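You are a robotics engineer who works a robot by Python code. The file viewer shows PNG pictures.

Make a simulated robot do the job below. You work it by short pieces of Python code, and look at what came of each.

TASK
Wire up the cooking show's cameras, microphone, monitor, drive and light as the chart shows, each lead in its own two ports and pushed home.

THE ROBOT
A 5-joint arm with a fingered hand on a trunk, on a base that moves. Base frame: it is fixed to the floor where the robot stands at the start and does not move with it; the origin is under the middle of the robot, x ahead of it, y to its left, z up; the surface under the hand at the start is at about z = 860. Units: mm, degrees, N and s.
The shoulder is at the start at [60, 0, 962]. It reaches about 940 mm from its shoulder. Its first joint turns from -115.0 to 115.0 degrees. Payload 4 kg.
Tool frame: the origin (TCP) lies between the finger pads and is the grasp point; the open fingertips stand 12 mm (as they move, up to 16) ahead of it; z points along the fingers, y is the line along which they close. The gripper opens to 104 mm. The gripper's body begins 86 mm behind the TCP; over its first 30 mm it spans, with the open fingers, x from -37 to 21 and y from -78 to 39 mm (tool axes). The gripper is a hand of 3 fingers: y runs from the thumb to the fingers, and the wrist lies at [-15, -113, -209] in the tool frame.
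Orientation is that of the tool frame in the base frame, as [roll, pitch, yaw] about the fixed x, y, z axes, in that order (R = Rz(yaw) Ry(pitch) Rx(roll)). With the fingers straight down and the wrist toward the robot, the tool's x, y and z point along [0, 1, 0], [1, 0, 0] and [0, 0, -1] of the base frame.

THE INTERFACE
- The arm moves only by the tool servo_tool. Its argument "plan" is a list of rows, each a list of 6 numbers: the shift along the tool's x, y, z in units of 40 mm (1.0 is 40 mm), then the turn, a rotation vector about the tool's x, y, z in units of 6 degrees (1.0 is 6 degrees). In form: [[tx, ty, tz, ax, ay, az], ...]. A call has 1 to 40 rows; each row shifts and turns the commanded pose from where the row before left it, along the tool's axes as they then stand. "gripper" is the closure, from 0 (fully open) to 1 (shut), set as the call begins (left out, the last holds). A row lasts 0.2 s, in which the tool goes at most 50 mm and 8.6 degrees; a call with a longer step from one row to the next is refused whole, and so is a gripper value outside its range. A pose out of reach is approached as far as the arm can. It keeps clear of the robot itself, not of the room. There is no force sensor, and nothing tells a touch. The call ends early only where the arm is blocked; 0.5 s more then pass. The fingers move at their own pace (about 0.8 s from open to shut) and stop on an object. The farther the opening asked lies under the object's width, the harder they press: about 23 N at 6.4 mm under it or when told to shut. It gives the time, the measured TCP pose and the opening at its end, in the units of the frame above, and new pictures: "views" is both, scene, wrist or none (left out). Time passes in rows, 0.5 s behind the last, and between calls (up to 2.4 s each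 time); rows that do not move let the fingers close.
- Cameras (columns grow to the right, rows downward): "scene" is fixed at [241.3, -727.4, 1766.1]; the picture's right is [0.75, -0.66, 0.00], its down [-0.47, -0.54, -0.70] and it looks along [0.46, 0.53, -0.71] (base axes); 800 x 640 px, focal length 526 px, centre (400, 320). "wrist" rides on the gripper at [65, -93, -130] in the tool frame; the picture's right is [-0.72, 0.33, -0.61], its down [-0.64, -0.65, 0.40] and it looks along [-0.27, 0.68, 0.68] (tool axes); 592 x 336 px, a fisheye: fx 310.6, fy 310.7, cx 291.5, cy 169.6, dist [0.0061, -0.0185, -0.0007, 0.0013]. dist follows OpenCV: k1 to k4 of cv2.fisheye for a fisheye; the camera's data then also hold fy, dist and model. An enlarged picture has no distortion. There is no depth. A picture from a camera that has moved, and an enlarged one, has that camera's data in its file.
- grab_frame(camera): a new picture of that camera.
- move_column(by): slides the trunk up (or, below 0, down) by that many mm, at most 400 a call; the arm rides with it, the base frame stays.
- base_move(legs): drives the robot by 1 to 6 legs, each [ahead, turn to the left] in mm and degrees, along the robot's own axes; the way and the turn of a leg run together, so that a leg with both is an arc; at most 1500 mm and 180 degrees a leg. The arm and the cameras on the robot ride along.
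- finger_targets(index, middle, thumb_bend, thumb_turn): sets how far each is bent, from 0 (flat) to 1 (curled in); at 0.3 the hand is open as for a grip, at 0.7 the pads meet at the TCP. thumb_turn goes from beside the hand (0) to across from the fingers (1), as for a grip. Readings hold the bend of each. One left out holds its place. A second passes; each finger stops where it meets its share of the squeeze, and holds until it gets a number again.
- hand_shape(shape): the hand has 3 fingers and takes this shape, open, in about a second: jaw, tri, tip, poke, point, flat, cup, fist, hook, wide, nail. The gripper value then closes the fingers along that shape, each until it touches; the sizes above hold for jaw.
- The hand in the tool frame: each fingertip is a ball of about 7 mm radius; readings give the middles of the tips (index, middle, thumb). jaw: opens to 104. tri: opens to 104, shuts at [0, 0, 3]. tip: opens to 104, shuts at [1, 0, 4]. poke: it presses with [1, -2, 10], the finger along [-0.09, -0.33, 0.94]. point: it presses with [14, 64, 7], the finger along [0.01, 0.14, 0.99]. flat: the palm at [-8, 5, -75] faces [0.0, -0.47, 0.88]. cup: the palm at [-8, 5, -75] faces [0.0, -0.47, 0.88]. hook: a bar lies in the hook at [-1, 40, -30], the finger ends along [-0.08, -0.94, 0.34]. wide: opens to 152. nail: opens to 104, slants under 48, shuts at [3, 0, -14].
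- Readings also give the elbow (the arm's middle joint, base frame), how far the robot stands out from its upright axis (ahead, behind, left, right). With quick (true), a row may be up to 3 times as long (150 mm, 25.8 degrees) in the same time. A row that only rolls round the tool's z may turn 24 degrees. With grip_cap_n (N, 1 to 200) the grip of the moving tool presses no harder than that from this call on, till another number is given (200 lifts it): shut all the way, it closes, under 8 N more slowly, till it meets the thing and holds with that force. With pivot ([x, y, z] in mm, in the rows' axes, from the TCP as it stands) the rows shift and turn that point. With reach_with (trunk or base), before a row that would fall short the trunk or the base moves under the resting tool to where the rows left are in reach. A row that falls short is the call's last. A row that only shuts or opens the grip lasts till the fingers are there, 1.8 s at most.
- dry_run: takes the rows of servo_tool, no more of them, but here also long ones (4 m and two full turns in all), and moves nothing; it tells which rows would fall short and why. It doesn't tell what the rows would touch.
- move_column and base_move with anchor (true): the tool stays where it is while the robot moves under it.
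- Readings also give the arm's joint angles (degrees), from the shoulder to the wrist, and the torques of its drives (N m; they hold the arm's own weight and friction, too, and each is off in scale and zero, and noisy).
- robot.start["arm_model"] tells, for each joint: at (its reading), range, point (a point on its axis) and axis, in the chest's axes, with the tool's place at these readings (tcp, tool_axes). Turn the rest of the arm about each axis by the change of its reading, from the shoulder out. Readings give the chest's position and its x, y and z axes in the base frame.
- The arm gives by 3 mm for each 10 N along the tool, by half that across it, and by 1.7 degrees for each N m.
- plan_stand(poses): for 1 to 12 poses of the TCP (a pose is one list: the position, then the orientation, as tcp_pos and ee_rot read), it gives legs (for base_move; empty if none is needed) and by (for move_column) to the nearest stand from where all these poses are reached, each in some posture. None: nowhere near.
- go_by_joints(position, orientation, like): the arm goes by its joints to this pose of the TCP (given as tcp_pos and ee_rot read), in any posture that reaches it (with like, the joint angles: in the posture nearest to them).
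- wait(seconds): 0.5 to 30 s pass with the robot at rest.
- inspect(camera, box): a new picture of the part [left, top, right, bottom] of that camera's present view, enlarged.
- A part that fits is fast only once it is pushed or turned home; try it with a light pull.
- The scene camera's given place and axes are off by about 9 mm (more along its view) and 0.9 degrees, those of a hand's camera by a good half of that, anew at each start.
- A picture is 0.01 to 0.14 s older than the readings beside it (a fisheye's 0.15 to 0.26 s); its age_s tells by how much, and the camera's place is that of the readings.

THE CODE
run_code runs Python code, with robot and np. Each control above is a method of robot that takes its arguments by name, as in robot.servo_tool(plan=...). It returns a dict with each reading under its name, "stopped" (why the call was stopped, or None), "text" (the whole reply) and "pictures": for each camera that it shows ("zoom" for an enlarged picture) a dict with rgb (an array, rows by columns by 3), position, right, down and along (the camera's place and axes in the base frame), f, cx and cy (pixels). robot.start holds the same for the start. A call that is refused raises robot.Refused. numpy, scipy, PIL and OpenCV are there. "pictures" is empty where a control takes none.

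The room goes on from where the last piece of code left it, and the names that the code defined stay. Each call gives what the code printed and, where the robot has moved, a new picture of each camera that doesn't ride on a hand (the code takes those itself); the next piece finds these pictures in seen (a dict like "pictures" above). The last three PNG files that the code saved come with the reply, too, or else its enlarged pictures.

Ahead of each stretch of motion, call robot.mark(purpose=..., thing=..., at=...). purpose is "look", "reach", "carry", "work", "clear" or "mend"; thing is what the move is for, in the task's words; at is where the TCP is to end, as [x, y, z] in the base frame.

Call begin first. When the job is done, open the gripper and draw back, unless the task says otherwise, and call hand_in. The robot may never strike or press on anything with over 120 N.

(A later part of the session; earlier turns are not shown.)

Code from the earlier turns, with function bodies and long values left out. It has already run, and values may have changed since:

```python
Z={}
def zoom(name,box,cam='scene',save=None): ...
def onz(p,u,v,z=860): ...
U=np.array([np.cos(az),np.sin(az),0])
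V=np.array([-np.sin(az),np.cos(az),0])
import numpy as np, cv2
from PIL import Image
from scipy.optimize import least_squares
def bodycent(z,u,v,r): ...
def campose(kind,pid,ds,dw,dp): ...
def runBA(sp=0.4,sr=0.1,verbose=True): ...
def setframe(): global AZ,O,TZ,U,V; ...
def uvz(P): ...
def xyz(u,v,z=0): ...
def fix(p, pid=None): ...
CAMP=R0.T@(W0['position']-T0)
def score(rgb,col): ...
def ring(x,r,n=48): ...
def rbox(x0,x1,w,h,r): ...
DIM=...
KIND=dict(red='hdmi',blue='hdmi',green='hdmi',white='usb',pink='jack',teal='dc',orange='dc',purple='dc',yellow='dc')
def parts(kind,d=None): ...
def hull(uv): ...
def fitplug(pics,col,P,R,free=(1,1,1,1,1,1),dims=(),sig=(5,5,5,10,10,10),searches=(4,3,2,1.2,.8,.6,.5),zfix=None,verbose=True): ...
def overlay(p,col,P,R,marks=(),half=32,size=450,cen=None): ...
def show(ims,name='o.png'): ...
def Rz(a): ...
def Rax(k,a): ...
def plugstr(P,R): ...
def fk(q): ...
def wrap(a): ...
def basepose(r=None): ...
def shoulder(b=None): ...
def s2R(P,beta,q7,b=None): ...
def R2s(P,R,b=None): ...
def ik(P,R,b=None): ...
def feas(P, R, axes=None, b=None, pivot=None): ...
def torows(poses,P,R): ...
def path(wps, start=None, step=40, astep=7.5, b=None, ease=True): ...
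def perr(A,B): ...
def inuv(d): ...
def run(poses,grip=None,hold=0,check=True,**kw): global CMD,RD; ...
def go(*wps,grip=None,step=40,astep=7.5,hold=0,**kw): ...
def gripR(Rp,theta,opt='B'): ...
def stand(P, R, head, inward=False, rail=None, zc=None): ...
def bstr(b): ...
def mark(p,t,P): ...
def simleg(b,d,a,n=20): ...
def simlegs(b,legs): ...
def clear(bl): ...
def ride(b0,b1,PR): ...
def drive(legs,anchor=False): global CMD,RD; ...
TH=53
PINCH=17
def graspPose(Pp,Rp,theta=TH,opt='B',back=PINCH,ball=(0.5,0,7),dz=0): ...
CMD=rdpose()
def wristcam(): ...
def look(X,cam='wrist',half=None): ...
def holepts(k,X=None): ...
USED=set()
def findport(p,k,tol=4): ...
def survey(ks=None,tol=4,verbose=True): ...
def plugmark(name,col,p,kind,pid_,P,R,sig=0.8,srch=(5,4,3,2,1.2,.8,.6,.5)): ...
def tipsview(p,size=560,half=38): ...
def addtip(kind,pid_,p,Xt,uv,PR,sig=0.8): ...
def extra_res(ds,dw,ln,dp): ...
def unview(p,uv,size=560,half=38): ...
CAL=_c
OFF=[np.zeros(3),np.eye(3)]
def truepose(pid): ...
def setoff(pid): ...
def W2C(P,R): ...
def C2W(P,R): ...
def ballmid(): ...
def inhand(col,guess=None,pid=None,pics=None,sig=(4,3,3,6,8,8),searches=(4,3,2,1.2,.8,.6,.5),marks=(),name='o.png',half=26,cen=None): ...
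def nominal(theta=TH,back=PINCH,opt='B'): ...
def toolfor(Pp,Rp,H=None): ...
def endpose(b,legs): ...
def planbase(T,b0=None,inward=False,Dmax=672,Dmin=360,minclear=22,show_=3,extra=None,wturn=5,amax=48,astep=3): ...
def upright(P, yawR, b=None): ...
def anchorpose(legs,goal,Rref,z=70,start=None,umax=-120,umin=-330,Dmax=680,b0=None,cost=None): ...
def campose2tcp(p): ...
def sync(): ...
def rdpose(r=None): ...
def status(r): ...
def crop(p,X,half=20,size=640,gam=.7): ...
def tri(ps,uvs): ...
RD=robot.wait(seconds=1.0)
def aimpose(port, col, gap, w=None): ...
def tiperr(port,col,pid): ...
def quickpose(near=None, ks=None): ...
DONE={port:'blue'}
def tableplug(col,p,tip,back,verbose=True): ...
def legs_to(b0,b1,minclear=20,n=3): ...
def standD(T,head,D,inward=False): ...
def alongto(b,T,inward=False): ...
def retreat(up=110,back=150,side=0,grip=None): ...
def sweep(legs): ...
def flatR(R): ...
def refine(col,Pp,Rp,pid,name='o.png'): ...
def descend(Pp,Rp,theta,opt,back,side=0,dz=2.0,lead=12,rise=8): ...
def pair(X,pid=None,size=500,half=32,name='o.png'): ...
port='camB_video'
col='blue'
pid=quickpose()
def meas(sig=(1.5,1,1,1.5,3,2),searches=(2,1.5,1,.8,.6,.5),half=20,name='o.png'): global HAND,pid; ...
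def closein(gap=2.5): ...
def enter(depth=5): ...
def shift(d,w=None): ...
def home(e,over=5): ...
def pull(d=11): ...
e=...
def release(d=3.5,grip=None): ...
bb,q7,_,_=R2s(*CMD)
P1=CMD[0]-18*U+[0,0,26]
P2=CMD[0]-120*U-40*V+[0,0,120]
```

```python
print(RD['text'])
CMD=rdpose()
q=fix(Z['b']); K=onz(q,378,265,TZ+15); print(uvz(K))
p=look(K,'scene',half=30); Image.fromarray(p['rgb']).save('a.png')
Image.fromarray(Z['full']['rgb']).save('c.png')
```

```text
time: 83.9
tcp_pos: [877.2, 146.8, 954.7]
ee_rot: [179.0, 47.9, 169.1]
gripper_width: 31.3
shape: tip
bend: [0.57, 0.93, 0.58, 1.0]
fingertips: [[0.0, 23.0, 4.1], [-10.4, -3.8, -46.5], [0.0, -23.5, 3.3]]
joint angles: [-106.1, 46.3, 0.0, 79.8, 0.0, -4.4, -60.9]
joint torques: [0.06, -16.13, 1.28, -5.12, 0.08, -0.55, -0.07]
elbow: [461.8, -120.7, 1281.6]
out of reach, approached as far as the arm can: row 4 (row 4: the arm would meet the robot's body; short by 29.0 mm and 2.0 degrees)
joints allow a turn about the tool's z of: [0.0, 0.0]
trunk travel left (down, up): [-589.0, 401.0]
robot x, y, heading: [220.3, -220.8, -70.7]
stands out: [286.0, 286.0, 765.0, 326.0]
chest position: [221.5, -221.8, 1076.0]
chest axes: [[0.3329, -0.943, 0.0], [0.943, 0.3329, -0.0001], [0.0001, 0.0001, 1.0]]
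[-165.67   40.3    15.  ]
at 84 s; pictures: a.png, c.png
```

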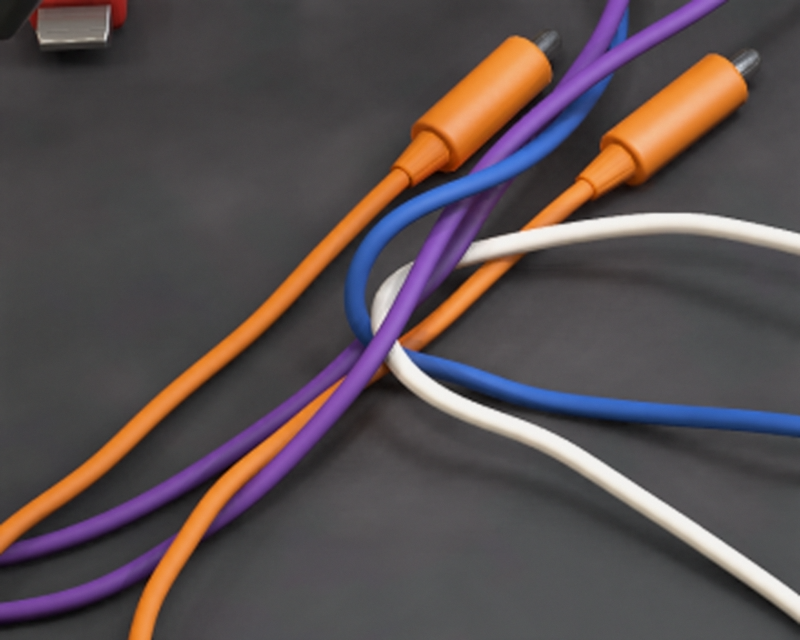

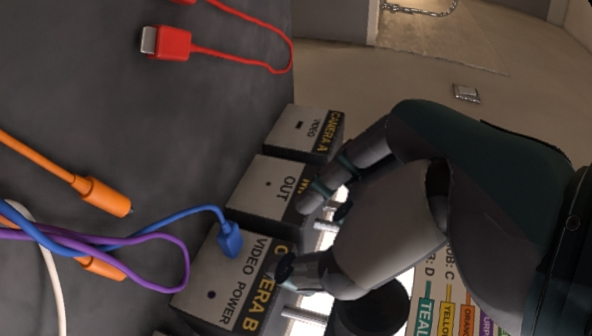

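```python
src=open('lib3.py').read()
i0=src.index('def ik('); i1=src.index('def feas(')
exec(src[i0:i1].replace('abs(q1)<110','-103<q1<108'))
i0=src.index('def run('); i1=src.index('def go(')
runsrc=src[i0:i1].replace("if RD['stopped']:","if RD['stopped'] or 'out of reach' in RD['text'] or 'short' in RD['text']:")
exec(runsrc); open('lib15.py','w').write(src[src.index('def ik('):src.index('def feas(')].replace('abs(q1)<110','-103<q1<108')+runsrc)
def graspPose(Pp,Rp,theta=TH,opt='B',back=PINCH,ball=(0.3,-.5,3.9),dz=1.9,roll=0):
    R=Rax(Rp[:,0],-roll if opt=='A' else roll)@gripR(Rp,theta,opt); return Pp-back*Rp[:,0]+dz*Rp[:,2]-R@np.array(ball),R
_R=graspPose(np.zeros(3),np.eye(3),45,'B',roll=5)[1]; print('thumb height B',(_R@[0,-13,0])[2]); _R=graspPose(np.zeros(3),np.eye(3),45,'A',roll=5)[1]; print('thumb height A',(_R@[0,-13,0])[2])
zoom('y',[385,405,515,509])
Y1=tableplug('yellow',Z['y'],(736,232),(612,205)); Y2=tableplug('yellow',Z['y'],(720,333),(594,305))
q=fix(Z['y']); P,R=fitplug([q],'yellow',*Y1,zfix=(TZ+6.1,.3),dims=('L','W'),sig=(3,3,3,1,1,3)); show([overlay(q,'yellow',*Y1),overlay(q,'yellow',*Y2)])
G=graspPose(Y1[0],flatR(Y1[1]),45,'A',19,roll=5); res=planbase(G,Dmin=380,show_=4)
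```

```text
thumb height B 1.1330246557195562
thumb height A 1.1330246557195562
 fit yellow n [90] inl [61] med [0.24] d [ 0.11 -0.64  0.14  0.    2.51  1.6 ] sd [0.14 0.2  0.3  2.2  1.44]
  yellow uvz [-123.24 -489.93    5.48] az -46.5 pitch -2.5 roll 0.0
 fit yellow n [90] inl [55] med [0.18] d [ 0.1  -0.2   0.14  0.    2.41  1.03] sd [0.15 0.19 0.3  2.31 1.43]
  yellow uvz [-150.3  -513.73    5.51] az -47.0 pitch -2.4 roll 0.0
 fit yellow n [90] inl [88] med [0.02] d [ 0.01  0.04 -0.04  0.    0.21 -0.41 30.12 12.5 ] sd [0.17 0.19 0.3  0.97 0.68 0.28 0.08]
  [[0.0, -33.0], [43.5, -3.0]] u -674 v -368 head -98.0 z 1076 clear 131 [-96.  31. 126. -29. -63.] 381
  [[0.0, -36.0], [43.6, 0.0]] u -675 v -368 head -98.0 z 1076 clear 132 [-96.  31. 126. -29. -63.] 382
  [[0.0, -27.0], [44.0, -12.0]] u -673 v -368 head -101.0 z 1076 clear 129 [-99.  31. 126. -29. -63.] 383
  [[0.0, -24.0], [44.0, -15.0]] u -672 v -368 head -101.0 z 1076 clear 128 [-99.  31. 126. -29. -63.] 382
at 84 s; pictures: y.png, o.png
```

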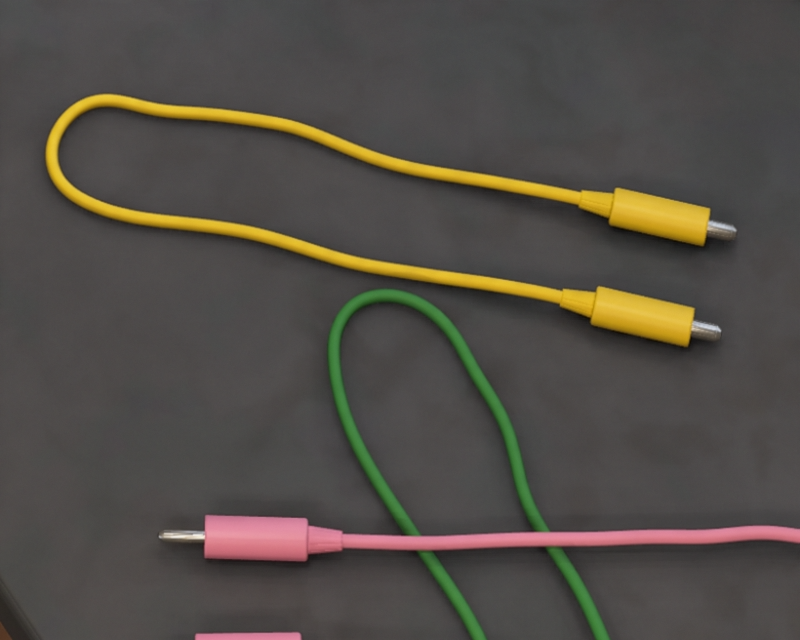

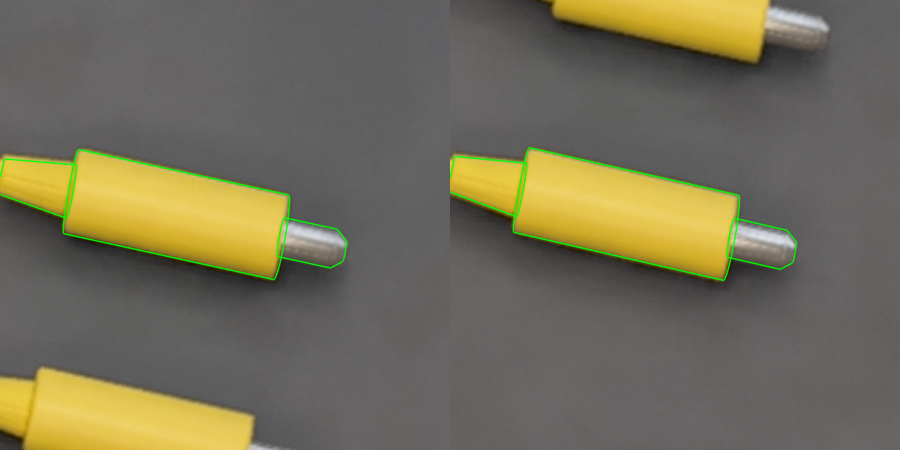

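```python
DIM['dc'].update(W=12.2,H=12.2); DIM['jack'].update(W=12.2,H=12.2)
g2='''
def solvegrasp(Pp,Rp,opt,th0,roll0,back,b=None,sd=(5,2.5,5),side=0,bally=-.5,dz=1.9):
    Rp=flatR(Rp); Pp=Pp.copy(); Pp[2]=TZ+6.1; C=Pp-back*Rp[:,0]+side*Rp[:,1]
    def mk(x): R=Rz(x[2])@Rp; return graspPose(C,R,x[0],opt,0,ball=(.3,bally,3.9),dz=dz,roll=x[1])
    s=least_squares(lambda x:np.concatenate([(x-[th0,roll0,0])/np.array(sd),[R2s(*W2C(*mk(x)),b)[2]*50]]),np.array([th0,roll0,0.]))
    G=feas(*W2C(*mk(s.x)),b=b); print(' grasp lean %.1f roll %.1f yaw %.1f'%tuple(s.x),ik(*G,b),'cam z %.0f'%uvz(G[0]+G[1]@CAMP)[2]); return G,s.x
def prepose(G,Rp,back=28,up=32): return feas(G[0]-back*flatR(Rp)[:,0]+[0,0,up],G[1])
def down(G,Rp,lead=12,rise=8): go(prepose(G,Rp,lead,rise),G,step=16)
def handguess(Pp,Rp,G): P,R=C2W(*G); return R.T@(Pp-P),R.T@Rp
def lift(d,n=3):
    run([],grip=1,hold=n); bb,q7,_,_=R2s(*CMD); P1=CMD[0]+d; go(feas(CMD[0]+[0,0,12],CMD[1]),(P1,s2R(P1,bb,q7)),step=20,hold=2)
'''
open('lib16.py','w').write(g2); exec(g2)
OFF[0]=np.zeros(3); OFF[1]=np.eye(3); col='yellow'; port='mon_power'
G,x=solvegrasp(*Y1,'A',47,5,19); pre=prepose(G,Y1[1])
Pv=xyz(-140,-180,120); via=(Pv,s2R(Pv,55,-62))
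mark('reach','yellow lead, first plug',G[0])
ps=path([via,pre],step=45); print([ik(*p)['q'].round() for p in ps[::3]]); print(robot.dry_run(plan=torows(ps,*CMD))['text'])
run(ps,grip=0.79,hold=2)
pid=quickpose(); setoff(pid); Y1=refine(col,*Y1,pid)
```

```text
grasp lean 48.6 roll 5.5 yaw -3.7 {'ok': True, 'q': array([-54.21,  28.26, 134.01, -36.55, -66.88]), 'D': 340, 'beta': np.float64(54.3), 'eps': np.float64(0.0)} cam z 58
[array([-105.,   44.,   84.,   -6.,  -61.]), array([-98.,  29., 108., -14., -61.]), array([-89.,  17., 125., -17., -62.]), array([-77.,  13., 135., -23., -63.]), array([-63.,  17., 139., -31., -65.])]
would fall short: row 1, 2, 3, 4, 5, 6, 7, 10, 12, 14 (row 1: the arm would meet the robot's body; short by 22.0 mm and 1.0 degrees; another posture of the arm reaches the last pose; with reach_with the robot looks for a place from which the rows are in reach)
fingertips at the last pose, as now bent (base frame): [[732.0, -415.0, 898.0], [695.0, -401.0, 941.0], [692.0, -439.0, 903.0]]
Traceback (most recent call last):
  File "code62", line 20, in <module>
    run(ps,grip=0.79,hold=2)
    ~~~^^^^^^^^^^^^^^^^^^^^^
RuntimeError: ik {'ok': False, 'q': array([-105.22,   43.64,   84.48,   -6.09,  -61.02]), 'D': 564, 'beta': np.float64(58.0), 'eps': np.float64(-0.0)} at [-80.75 116.36  95.53]
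at 84 s; pictures: scene
```

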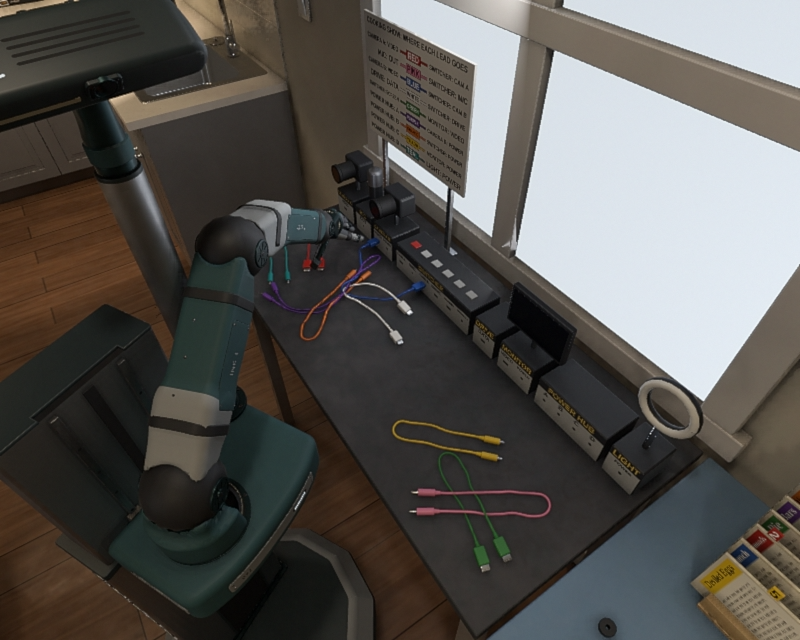

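```python
def dry(ps,start=None):
    rows=torows(ps,*(start or CMD)); t=robot.dry_run(plan=rows[:40])['text'].split('\n')[0]; return t
bb,q7,_,_=R2s(*CMD)
for vs_ in ([(-60,0,100,55),(-90,-250,110,52)],[(-60,0,100,45),(-100,-250,110,40)],[(-50,60,94,58),(-50,-100,110,50),(-100,-300,110,45)]):
    w=[(xyz(*v[:3]),s2R(xyz(*v[:3]),v[3],-63)) for v in vs_]; ps=path(w+[pre],step=45); print([ik(*p)['q'].round().tolist()[:3] for p in ps[::2]]); print(dry(ps))
```

```text
[[-105.0, 44.0, 83.0], [-99.0, 38.0, 94.0], [-93.0, 31.0, 105.0], [-86.0, 24.0, 114.0], [-79.0, 19.0, 121.0], [-71.0, 17.0, 130.0], [-62.0, 18.0, 136.0], [-56.0, 20.0, 139.0]]
would fall short: row 1 (row 1: the arm would meet the robot's body; short by 15.0 mm and 1.0 degrees; another posture of the arm reaches the last pose; with reach_with the robot looks for a place from which the rows are in reach)
[[-105.0, 45.0, 82.0], [-99.0, 39.0, 87.0], [-93.0, 32.0, 97.0], [-87.0, 25.0, 107.0], [-79.0, 19.0, 114.0], [-71.0, 16.0, 126.0], [-62.0, 17.0, 135.0], [-56.0, 20.0, 139.0]]
every row is in reach
[[-105.0, 45.0, 82.0], [-99.0, 40.0, 91.0], [-93.0, 33.0, 98.0], [-87.0, 27.0, 106.0], [-81.0, 21.0, 114.0], [-73.0, 17.0, 121.0], [-66.0, 16.0, 131.0], [-57.0, 20.0, 138.0]]
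every row is in reach
at 84 s; pictures: scene
```

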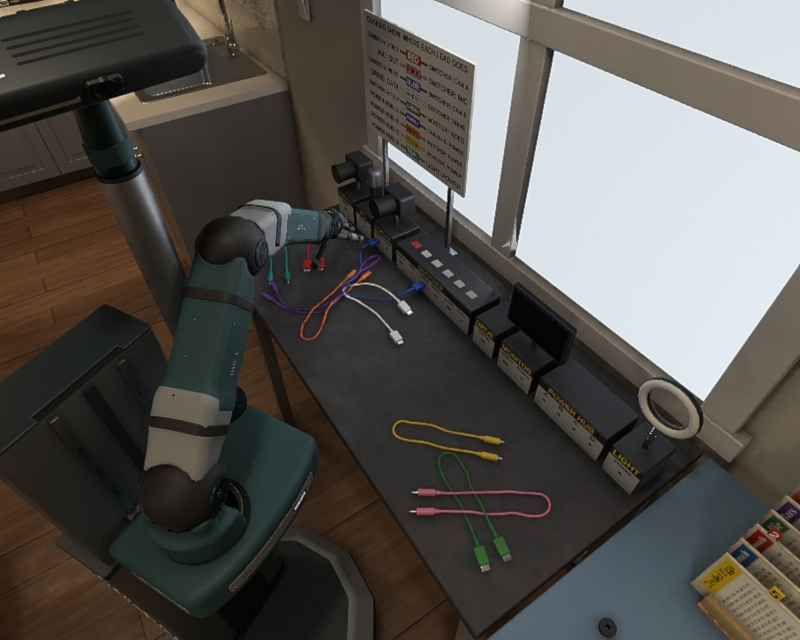

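```python
rn='''
def dry(ps,start=None):
    rows=torows(ps,*(start or CMD)); return robot.dry_run(plan=rows[:40])['text'].split('\\n')[0]
def run(poses,grip=None,hold=0,check=True,**kw):
    global CMD,RD
    poses=list(poses)
    if check and len(poses)>3:
        t=dry(poses)
        if 'every row' not in t: raise RuntimeError(t)
    poses+=[poses[-1] if poses else CMD]*hold
    while poses:
        ch,poses=poses[:40],poses[40:]; a=dict(plan=torows(ch,*CMD),**kw)
        if grip is not None: a['gripper']=float(grip)
        RD=robot.servo_tool(**a); CMD=ch[-1]
        if RD['stopped'] or 'out of reach' in RD['text'] or 'short' in RD['text']: status(RD); print(RD['text']); CMD=rdpose(); raise RuntimeError('stopped')
    status(RD); return RD
def vp(u,v,z,beta,q7): P=xyz(u,v,z); return P,s2R(P,beta,q7)
'''
open('lib17.py','w').write(rn); exec(rn)
go(vp(-60,0,100,45,-63),vp(-110,-250,105,45,-64),pre,grip=0.79,hold=2,step=45)
pid=quickpose(); setoff(pid); Y1=refine(col,*Y1,pid)
```

```text
t 87.4 tcp uvz [-154.78 -452.     42.13] err [ 1.94  1.22 -0.62] [-0.04 -0.19  0.26] late [-0.2   0.54 -0.21] w 21.2 
 pose 20 5 ports, dp [ 1.08  2.23 -0.02  0.15 -0.02  0.03] max res 0.4
off [ 2.68  3.58 -0.63] [ 0.09 -0.21  0.29]
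 fit yellow n [88, 90] inl [88, 86] med [0.03, 0.16] d [ 0.22  0.59 -0.82  0.   -1.45 -0.75] sd [0.13 0.07 0.07 0.25 0.25]
  yellow uvz [-122.82 -489.79    5.03] az -47.3 pitch -1.1 roll 0.0
at 87 s; pictures: scene, o.png
```

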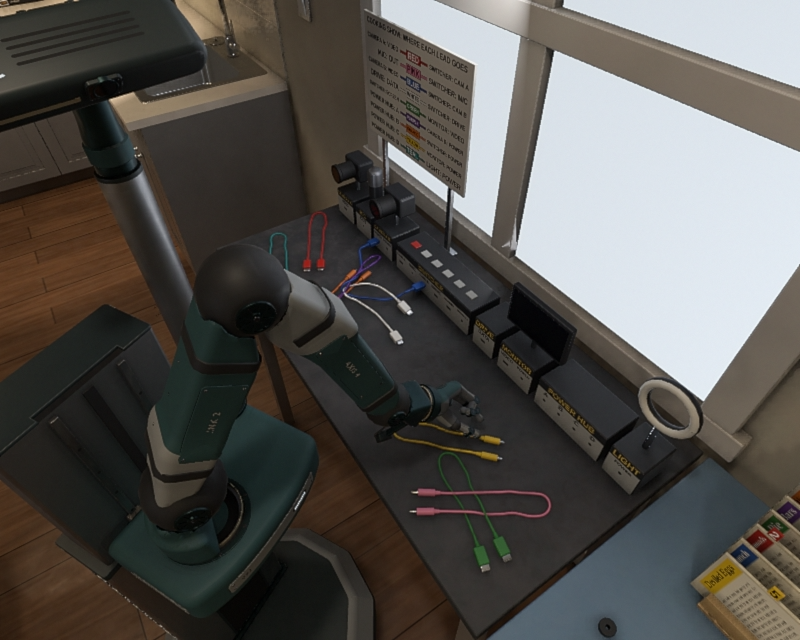

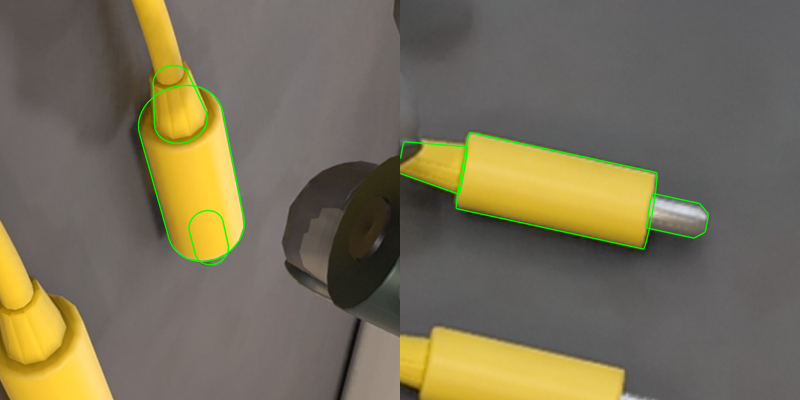

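```python
exec(open('lib16.py').read().replace('TZ+6.1','TZ+5.4')); _s=open('lib16.py').read().replace('TZ+6.1','TZ+5.4'); open('lib16.py','w').write(_s)
G,x=solvegrasp(*Y1,'A',47,5,19,bally=ballmid()[1]); down(G,Y1[1]); print(RD['joint torques'],RD['fingertips'])
HAND=handguess(*Y1,G); 
lift(np.array([0,0,45])+10*U+15*V); mark('carry','yellow lead, first plug, to MONITOR: POWER',CAL['L'][port]-20*U)
pid=quickpose(); HAND=inhand(col,pid=pid,sig=(3,2,2,2,6,5))
setoff(pid); T=aimpose(port,col,14); P,R=T; print([uvz(P+R@np.array(x)).round() for x in ([5,31,-35],[2,19,-13],[-14,36,-30],CAMP)])
```

```text
grasp lean 48.4 roll 5.5 yaw -3.1 {'ok': True, 'q': array([-53.77,  28.02, 134.19, -36.2 , -66.78]), 'D': 339, 'beta': np.float64(54.0), 'eps': np.float64(0.0)} cam z 59
t 88.5 tcp uvz [-138.31 -475.13   10.11] err [ 1.49  1.93 -0.62] [ 0.27 -0.02  0.05] late [-0.25 -0.09 -0.83] w 21.2 
[0.76, -9.58, 1.28, -2.35, 0.06, -0.46, -0.11] [[0.8, 16.5, 3.9], [-10.4, -3.8, -46.5], [0.3, -18.8, 2.3]]
t 90.4 tcp uvz [-137.81 -475.12   11.46] err [1.99 1.94 0.74] [ 0.   -0.14  0.08] late [-1.01  2.26 -0.97] w 5.6 
t 92.1 tcp uvz [-127.82 -463.89   54.72] err [ 1.98 -1.83 -1.  ] [ 0.13 -0.02 -0.17] late [-0.1  -1.43 -2.11] w 0.1 
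 pose 21 5 ports, dp [ 0.87  1.77  1.25  0.   -0.05  0.02] max res 0.4
 fit yellow n [7, 11] inl [5, 7] med [0.17, 0.16] d [ 0.27  1.15  0.61  0.   -2.99  2.82] sd [0.42 0.58 0.88 3.98 2.83]
 plug uvz [-111.01 -476.86   52.27] az -43.1 pitch 1.8 roll -0.1
 in hand [-11.96   2.87  18.59] lean 134.1 yaw 5.8 roll -5.6
off [2.58 0.04 0.25] [ 0.13 -0.08 -0.15]
 aim uvz [ -22.96 -411.71   31.32] az -0.1 pitch -0.1 roll -37.9 444
[array([ -73., -371.,   26.]), array([ -56., -390.,   26.]), array([ -56., -361.,   32.]), array([-194., -436.,  123.])]
at 92 s; pictures: scene, o.png
```

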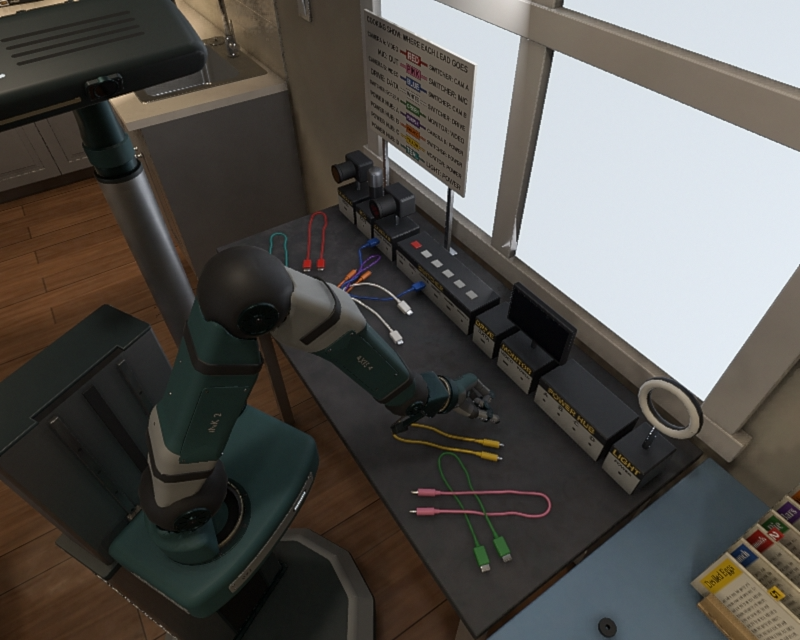

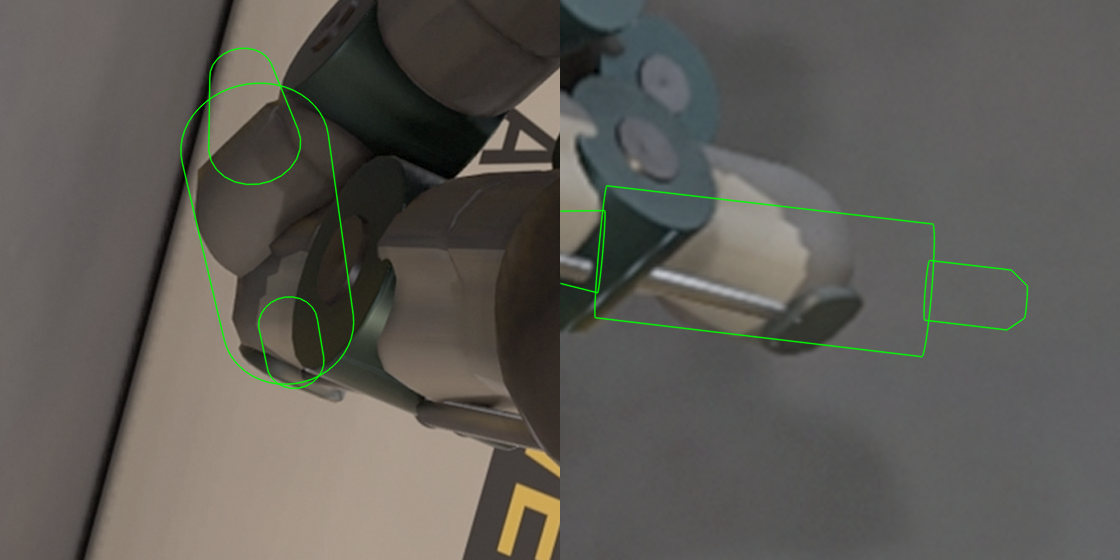

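```python
zoom('y',[385,405,515,509])
q=fix(Z['y']); Image.fromarray(Z['y']['rgb']).save('y.png')
print(RD['fingertips'],RD['bend'])
```

```text
[[1.9, 0.5, 2.8], [-8.8, -4.1, -53.2], [-6.1, -2.4, 1.7]] [0.71, 0.97, 0.7, 1.0]
at 92 s; pictures: y.png
```

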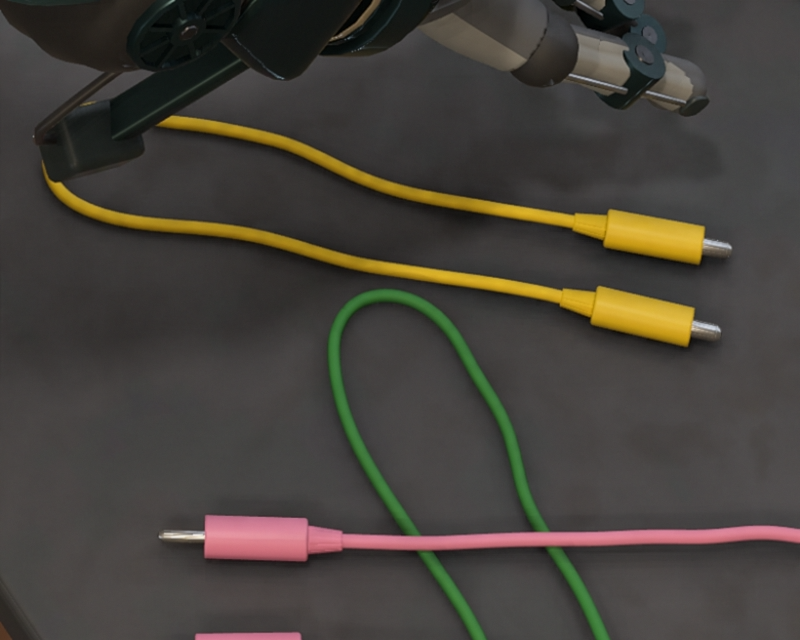

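```python
Y1=tableplug('yellow',Z['y'],(731,249),(605,228))
mark('mend','yellow lead, first plug: grip again',G[0])
G,x=solvegrasp(*Y1,'A',45,-1,19,bally=-1,dz=0.9,sd=(4,1,5),side=1)
go(prepose(G,Y1[1],24,22),prepose(G,Y1[1],16,4),G,step=14,grip=0.80,hold=1); print(RD['joint torques'],RD['fingertips'])
pid=quickpose(); print(uvz(truepose(pid)[0])); pair(Y1[0]-17*Y1[1][:,0],pid,half=24,name='a.png')
run([],grip=1,hold=4,grip_cap_n=10); print(RD['joint torques'],RD['fingertips'])
pid=quickpose(); print(uvz(truepose(pid)[0])); pair(Y1[0]-17*Y1[1][:,0],pid,half=24,name='b.png')
```

```text
fit yellow n [90] inl [89] med [0.14] d [ 0.41 -0.37  0.14  0.    1.79  0.03] sd [0.14 0.19 0.3  2.22 1.42]
  yellow uvz [-128.96 -494.15    5.67] az -44.7 pitch -1.8 roll 0.0
 grasp lean 48.1 roll -0.8 yaw -9.7 {'ok': True, 'q': array([-53.33,  29.36, 136.66, -44.35, -61.18]), 'D': 326, 'beta': np.float64(58.3), 'eps': np.float64(0.0)} cam z 47
t 94.0 tcp uvz [-142.01 -477.65    9.82] err [ 3.12 -0.29  0.94] [-0.1   0.18  0.15] late [1.38 0.31 0.19] w 21.3 
[0.81, -9.25, 1.38, -2.36, 0.08, -0.3, -0.1] [[-0.7, 17.4, 4.2], [-8.4, -3.6, -46.3], [-0.7, -18.1, 2.8]]
 pose 22 3 ports, dp [-1.14  1.42 -0.4   0.08 -0.    0.02] max res 0.4
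[-143.34 -476.41    9.42]
t 95.3 tcp uvz [-142.18 -477.34    9.38] err [2.95 0.02 0.49] [-0.22 -0.16  0.13] late [ 0.27  0.17 -1.06] w 6.2 
[-0.18, -8.69, 1.14, -0.94, 0.08, 0.14, -0.04] [[1.1, 11.5, 3.7], [-7.4, -4.6, -50.0], [-0.9, -10.9, 2.7]]
 pose 23 3 ports, dp [ 0.51  0.08  0.68  0.1  -0.04 -0.02] max res 0.2
[-141.68 -477.19   10.06]
at 95 s; pictures: scene, a.png, b.png
```

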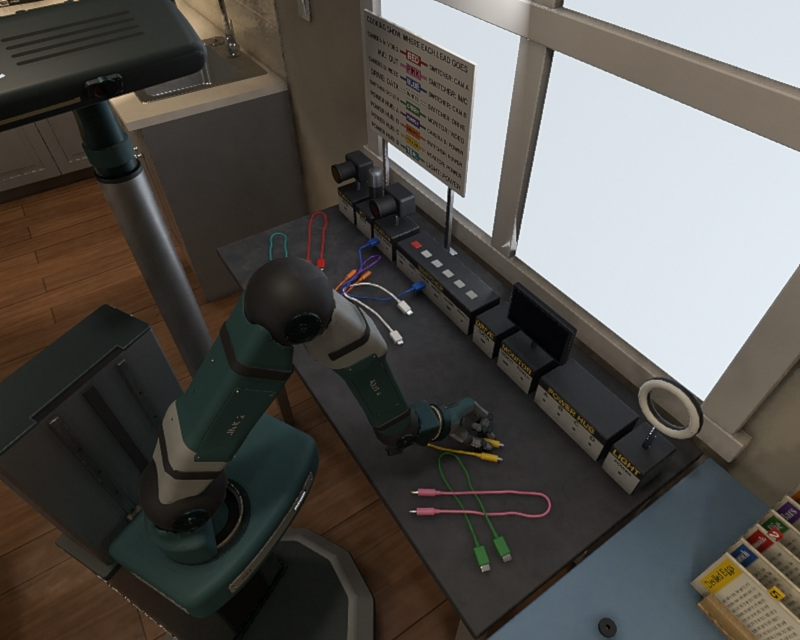

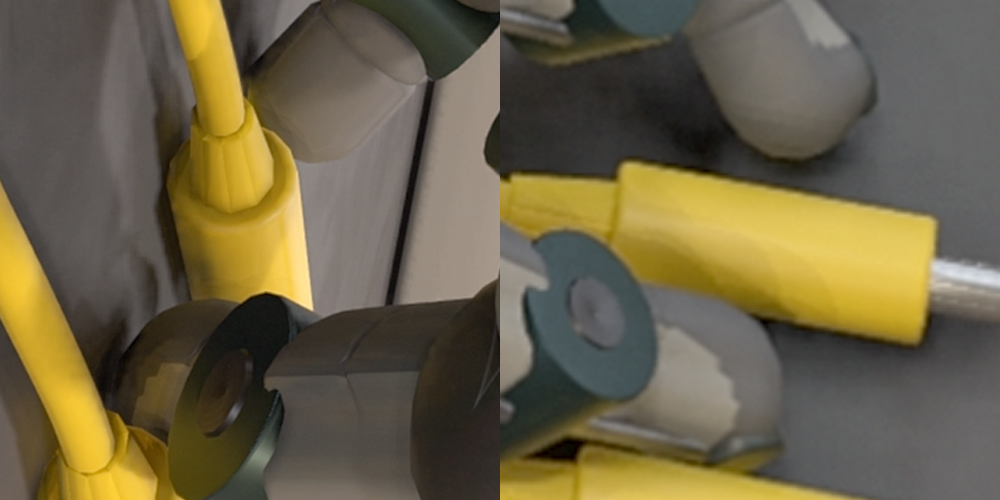

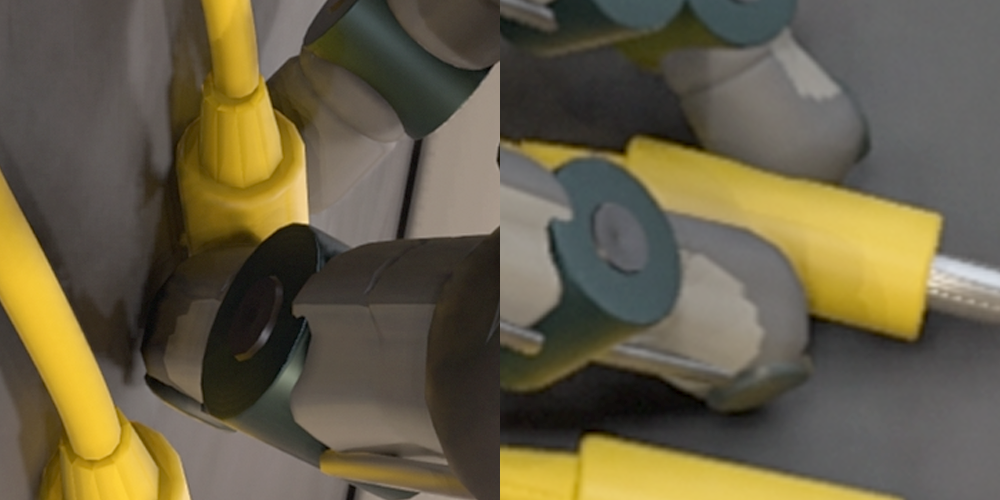

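```python
go(feas(CMD[0]+[0,0,16],CMD[1]),step=8,hold=2); print(RD['joint torques'],RD['fingertips'])
pid=quickpose(); HAND=handguess(Y1[0],Rz(-6)@Y1[1],G); HAND=inhand(col,pid=pid,sig=(3,2,2,2,6,5))
```

```text
t 96.7 tcp uvz [-143.2  -477.13   24.45] err [ 1.93  0.23 -0.44] [-0.2  -0.08  0.11] late [ 0.38  1.57 -0.99] w 4.6 
[-0.24, -9.83, 1.15, -2.65, 0.04, -0.66, -0.09] [[0.9, 9.9, 5.4], [-8.7, -1.8, -57.1], [-0.4, -12.1, 2.6]]
 pose 24 4 ports, dp [ 0.36 -0.32  0.42  0.06 -0.03 -0.07] max res 0.5
 fit yellow n [39, 64] inl [31, 59] med [0.02, 0.08] d [ 0.12 -0.25 -2.53  0.   -2.73 -0.49] sd [0.16 0.12 0.11 0.78 0.76]
 plug uvz [-129.4  -494.48   19.67] az -51.0 pitch 1.2 roll -0.1
 in hand [-10.51   0.82  19.67] lean 132.7 yaw 3.3 roll 0.8
at 97 s; pictures: scene, o.png
```

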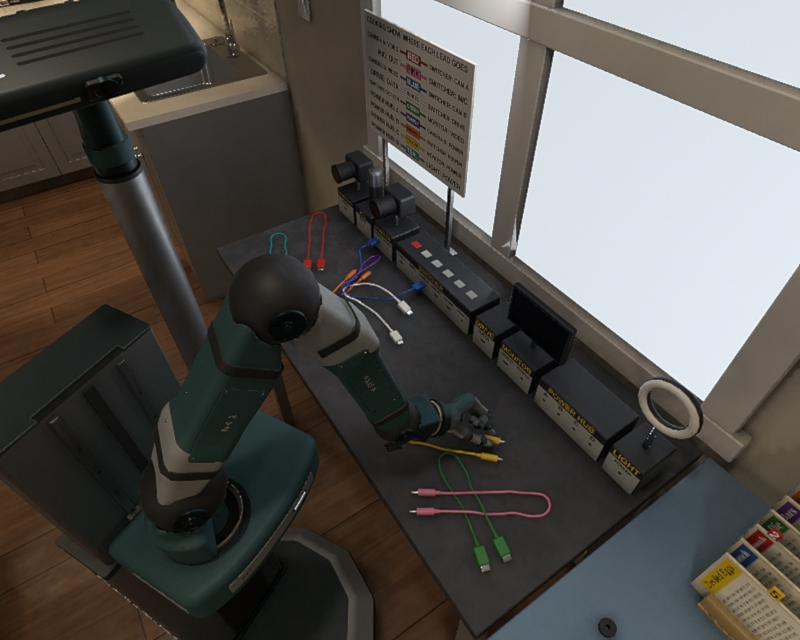

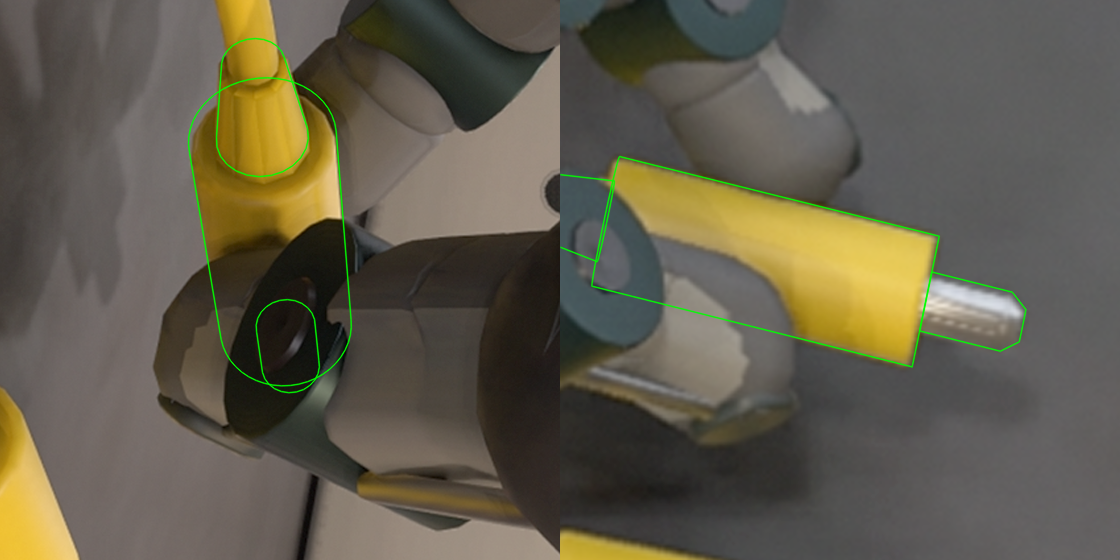

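```python
mark('carry','yellow lead, first plug, to MONITOR: POWER',CAL['L'][port]-20*U)
setoff(pid); T=aimpose(port,col,14); P,R=T; print([uvz(P+R@np.array(x)).round() for x in ([5,31,-35],[2,19,-13],[-14,36,-30],CAMP)])
s0=R2s(*CMD); s1=R2s(*T); Pv=(CMD[0]+T[0])/2-12*U; Pv[2]=TZ+52
go((Pv,s2R(Pv,(s0[0]+s1[0])/2,(s0[1]+s1[1])/2)),T,step=22,astep=6,hold=3)
e=meas(sig=(2,1.5,1.5,2,6,5),searches=(3,2,1.5,1,.8,.6,.5),half=28); print(RD['fingertips'])
```

```text
off [ 2.34 -0.03 -0.02] [-0.14 -0.08  0.04]
 aim uvz [ -22.95 -411.71   31.32] az -0.1 pitch 0.1 roll -46.5 445
[array([ -74., -370.,   26.]), array([ -57., -388.,   26.]), array([ -57., -360.,   30.]), array([-191., -437.,  125.])]
t 100.0 tcp uvz [ -44.82 -408.37   34.54] err [ 2.06 -1.05 -0.42] [-0.03 -0.09 -0.04] late [-0.84 -1.14 -0.8 ] w 4.6 
 pose 25 7 ports, dp [ 0.86  0.32 -0.07  0.02 -0.   -0.02] max res 0.3
 fit yellow n [42, 46] inl [41, 34] med [0.06, 0.17] d [ 0.05 -0.85  0.39  0.   -0.31 -2.5 ] sd [0.38 0.48 0.2  0.53 1.31]
 plug uvz [ -22.4  -413.     32.24] az -1.7 pitch 2.1 roll -46.3
 in hand [-10.96  -0.68  19.43] lean 133.1 yaw 0.8 roll 0.8
 torques [-0.45, -13.11, 1.25, -4.07, 0.06, -0.39, -0.1]
 TIP-PORT [-13.46  -1.54   1.25]
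[[0.9, 9.9, 5.4], [-8.7, -1.8, -57.1], [-0.4, -12.1, 2.6]]
at 100 s; pictures: scene, o.png
```

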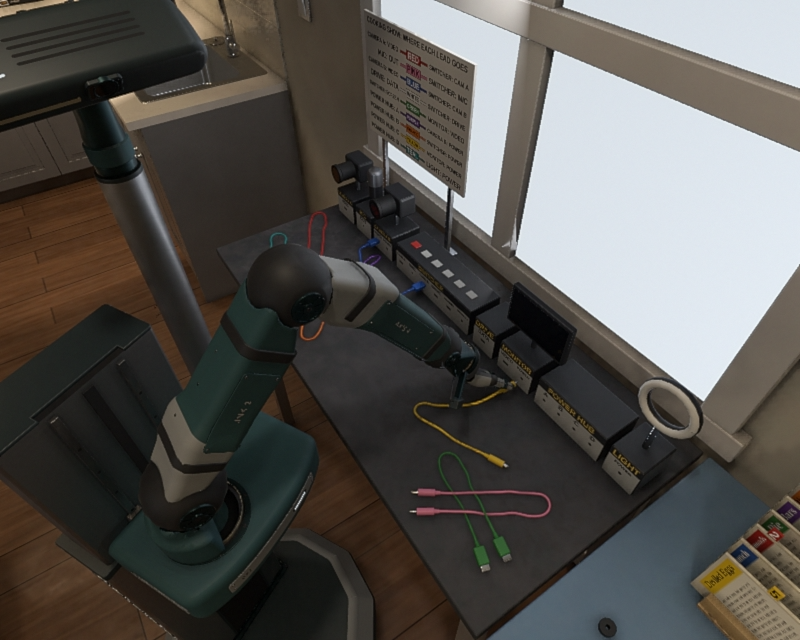

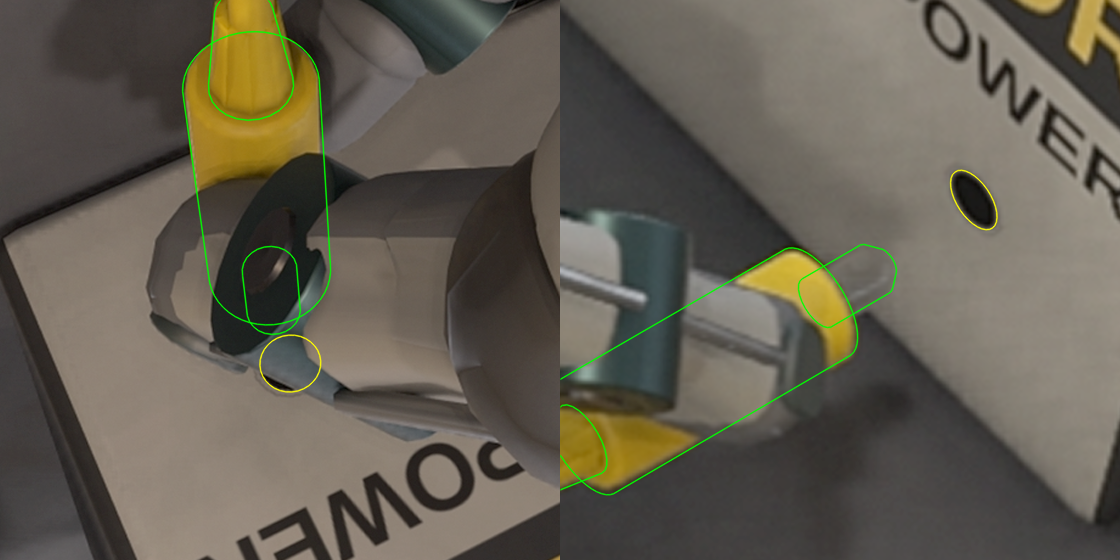

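```python
def mkhand(P,lean,yaw,R):
    h=np.array([np.cos(np.radians(lean))*np.cos(np.radians(yaw)),np.sin(np.radians(yaw)),np.sin(np.radians(lean))*np.cos(np.radians(yaw))]); ax=np.cross(R[:,0],h)
    return np.array(P,float),Rax(ax,np.degrees(np.arcsin(np.linalg.norm(ax))))@R
H0=mkhand([-10.51,.82,19.67],132.7,3.3,HAND[1])
HAND=inhand(col,H0,pid=pid,pics=Z['ih'],sig=(.3,.25,.25,1,1,1),searches=(1.5,1,.8,.6,.5),marks=[holepts(port)],half=24,cen=CAL['L'][port]-20*U); tiperr(port,col,pid)
setoff(pid); go(aimpose(port,col,2.5),step=6,astep=3,hold=3); e=meas(sig=(.4,.3,.3,1,1.5,1),name='a.png')
```

```text
fit yellow n [43, 46] inl [43, 29] med [0.05, 0.26] d [ 0.34 -0.19  0.1   0.    0.45 -0.5 ] sd [0.18 0.18 0.09 0.39 0.65]
 plug uvz [ -22.1  -412.54   31.05] az -0.9 pitch 0.0 roll -46.3
 in hand [-10.74   0.52  19.94] lean 132.3 yaw 2.8 roll 0.8
 TIP-PORT [-13.15  -0.95  -0.26]
off [ 2.87 -0.6  -0.49] [-0.02 -0.09 -0.06]
 aim uvz [ -11.45 -411.72   31.32] az -0.0 pitch -0.0 roll -47.0 455
t 101.1 tcp uvz [ -34.85 -406.75   35.77] err [1.45 0.05 0.58] [ 0.1  -0.3  -0.01] late [-0.25  0.29 -0.86] w 4.6 
 pose 26 8 ports, dp [ 0.48 -1.16  0.22 -0.09  0.01 -0.12] max res 0.2
 fit yellow n [45, 47] inl [45, 42] med [0.09, 0.1] d [-0.06  0.01  0.17  0.    1.17  1.45] sd [0.21 0.21 0.09 0.33 0.65]
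 plug uvz [ -12.28 -412.01   32.32] az 0.1 pitch -1.6 roll -46.9
 in hand [-10.57   0.9   19.97] lean 131.1 yaw 4.2 roll 0.9
 torques [-0.35, -13.31, 1.42, -3.78, 0.07, -0.45, -0.15]
 TIP-PORT [-3.33 -0.27  0.74]
at 101 s; pictures: scene, o.png, a.png
```

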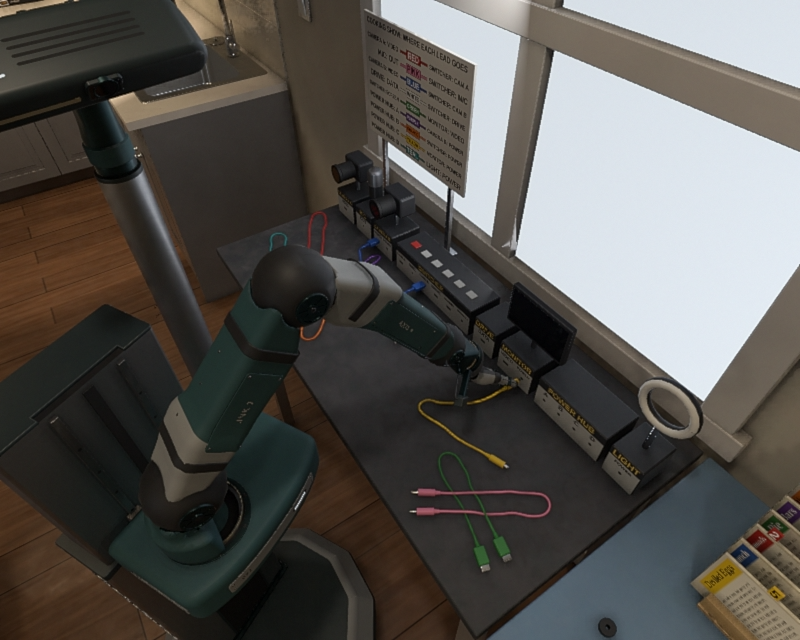

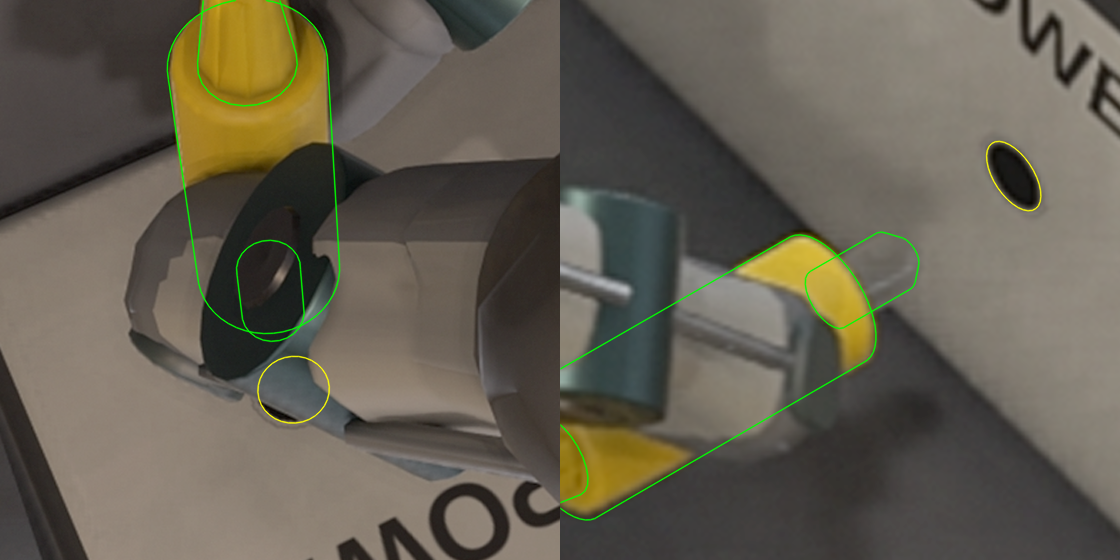

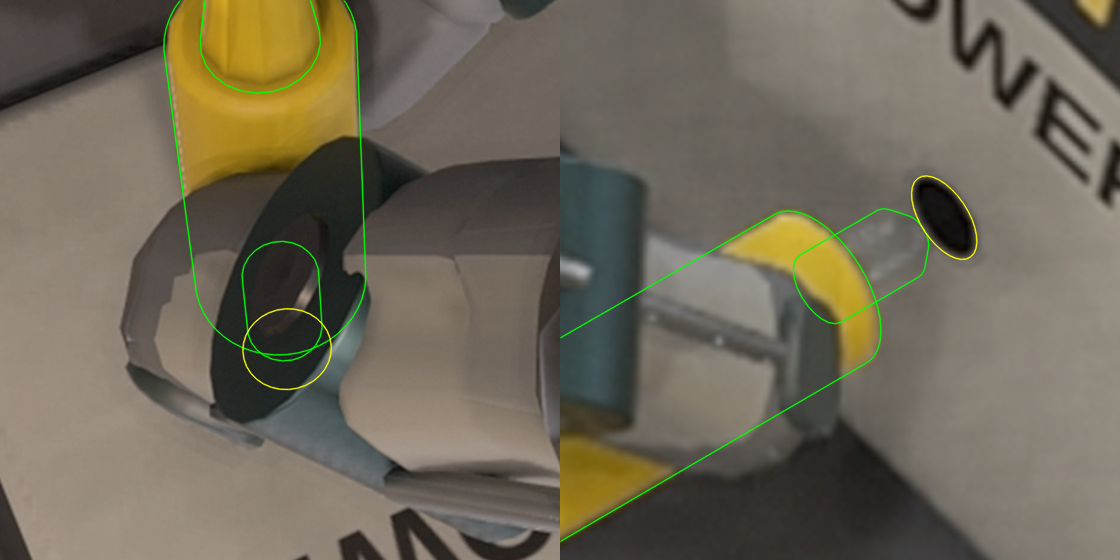

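```python
e=enter(5); print(RD['fingertips'])
```

```text
off [ 2.1  -1.02  0.81] [-0.03 -0.3  -0.12]
 aim uvz [ -10.15 -411.73   31.32] az 0.0 pitch 0.0 roll -46.9 452
 aim uvz [  -3.95 -411.73   31.32] az 0.0 pitch 0.0 roll -46.9 458
t 102.8 tcp uvz [ -27.84 -408.01   32.19] err [ 0.23 -1.51 -1.38] [-0.06  0.33 -0.04] late [-1.43 -0.28 -1.74] w 5.2 
 pose 27 9 ports, dp [ 1.11  0.33  0.84 -0.05  0.    0.06] max res 0.5
 fit yellow n [47, 50] inl [47, 37] med [0.06, 0.15] d [-1.24  0.94 -0.54  0.   -2.65 -1.17] sd [0.33 0.36 0.15 0.44 0.92]
 plug uvz [  -6.06 -411.13   29.4 ] az 1.3 pitch 2.0 roll -47.0
 in hand [-9.83  1.44 18.9 ] lean 133.7 yaw 3.1 roll 0.7
 torques [0.33, -13.81, 1.32, -4.88, 0.06, -0.9, -0.23]
 TIP-PORT [ 2.88  0.8  -1.6 ]
[[1.3, 10.0, 3.7], [-7.9, -2.4, -57.1], [-0.2, -9.4, 2.9]]
at 103 s; pictures: scene, b.png
```

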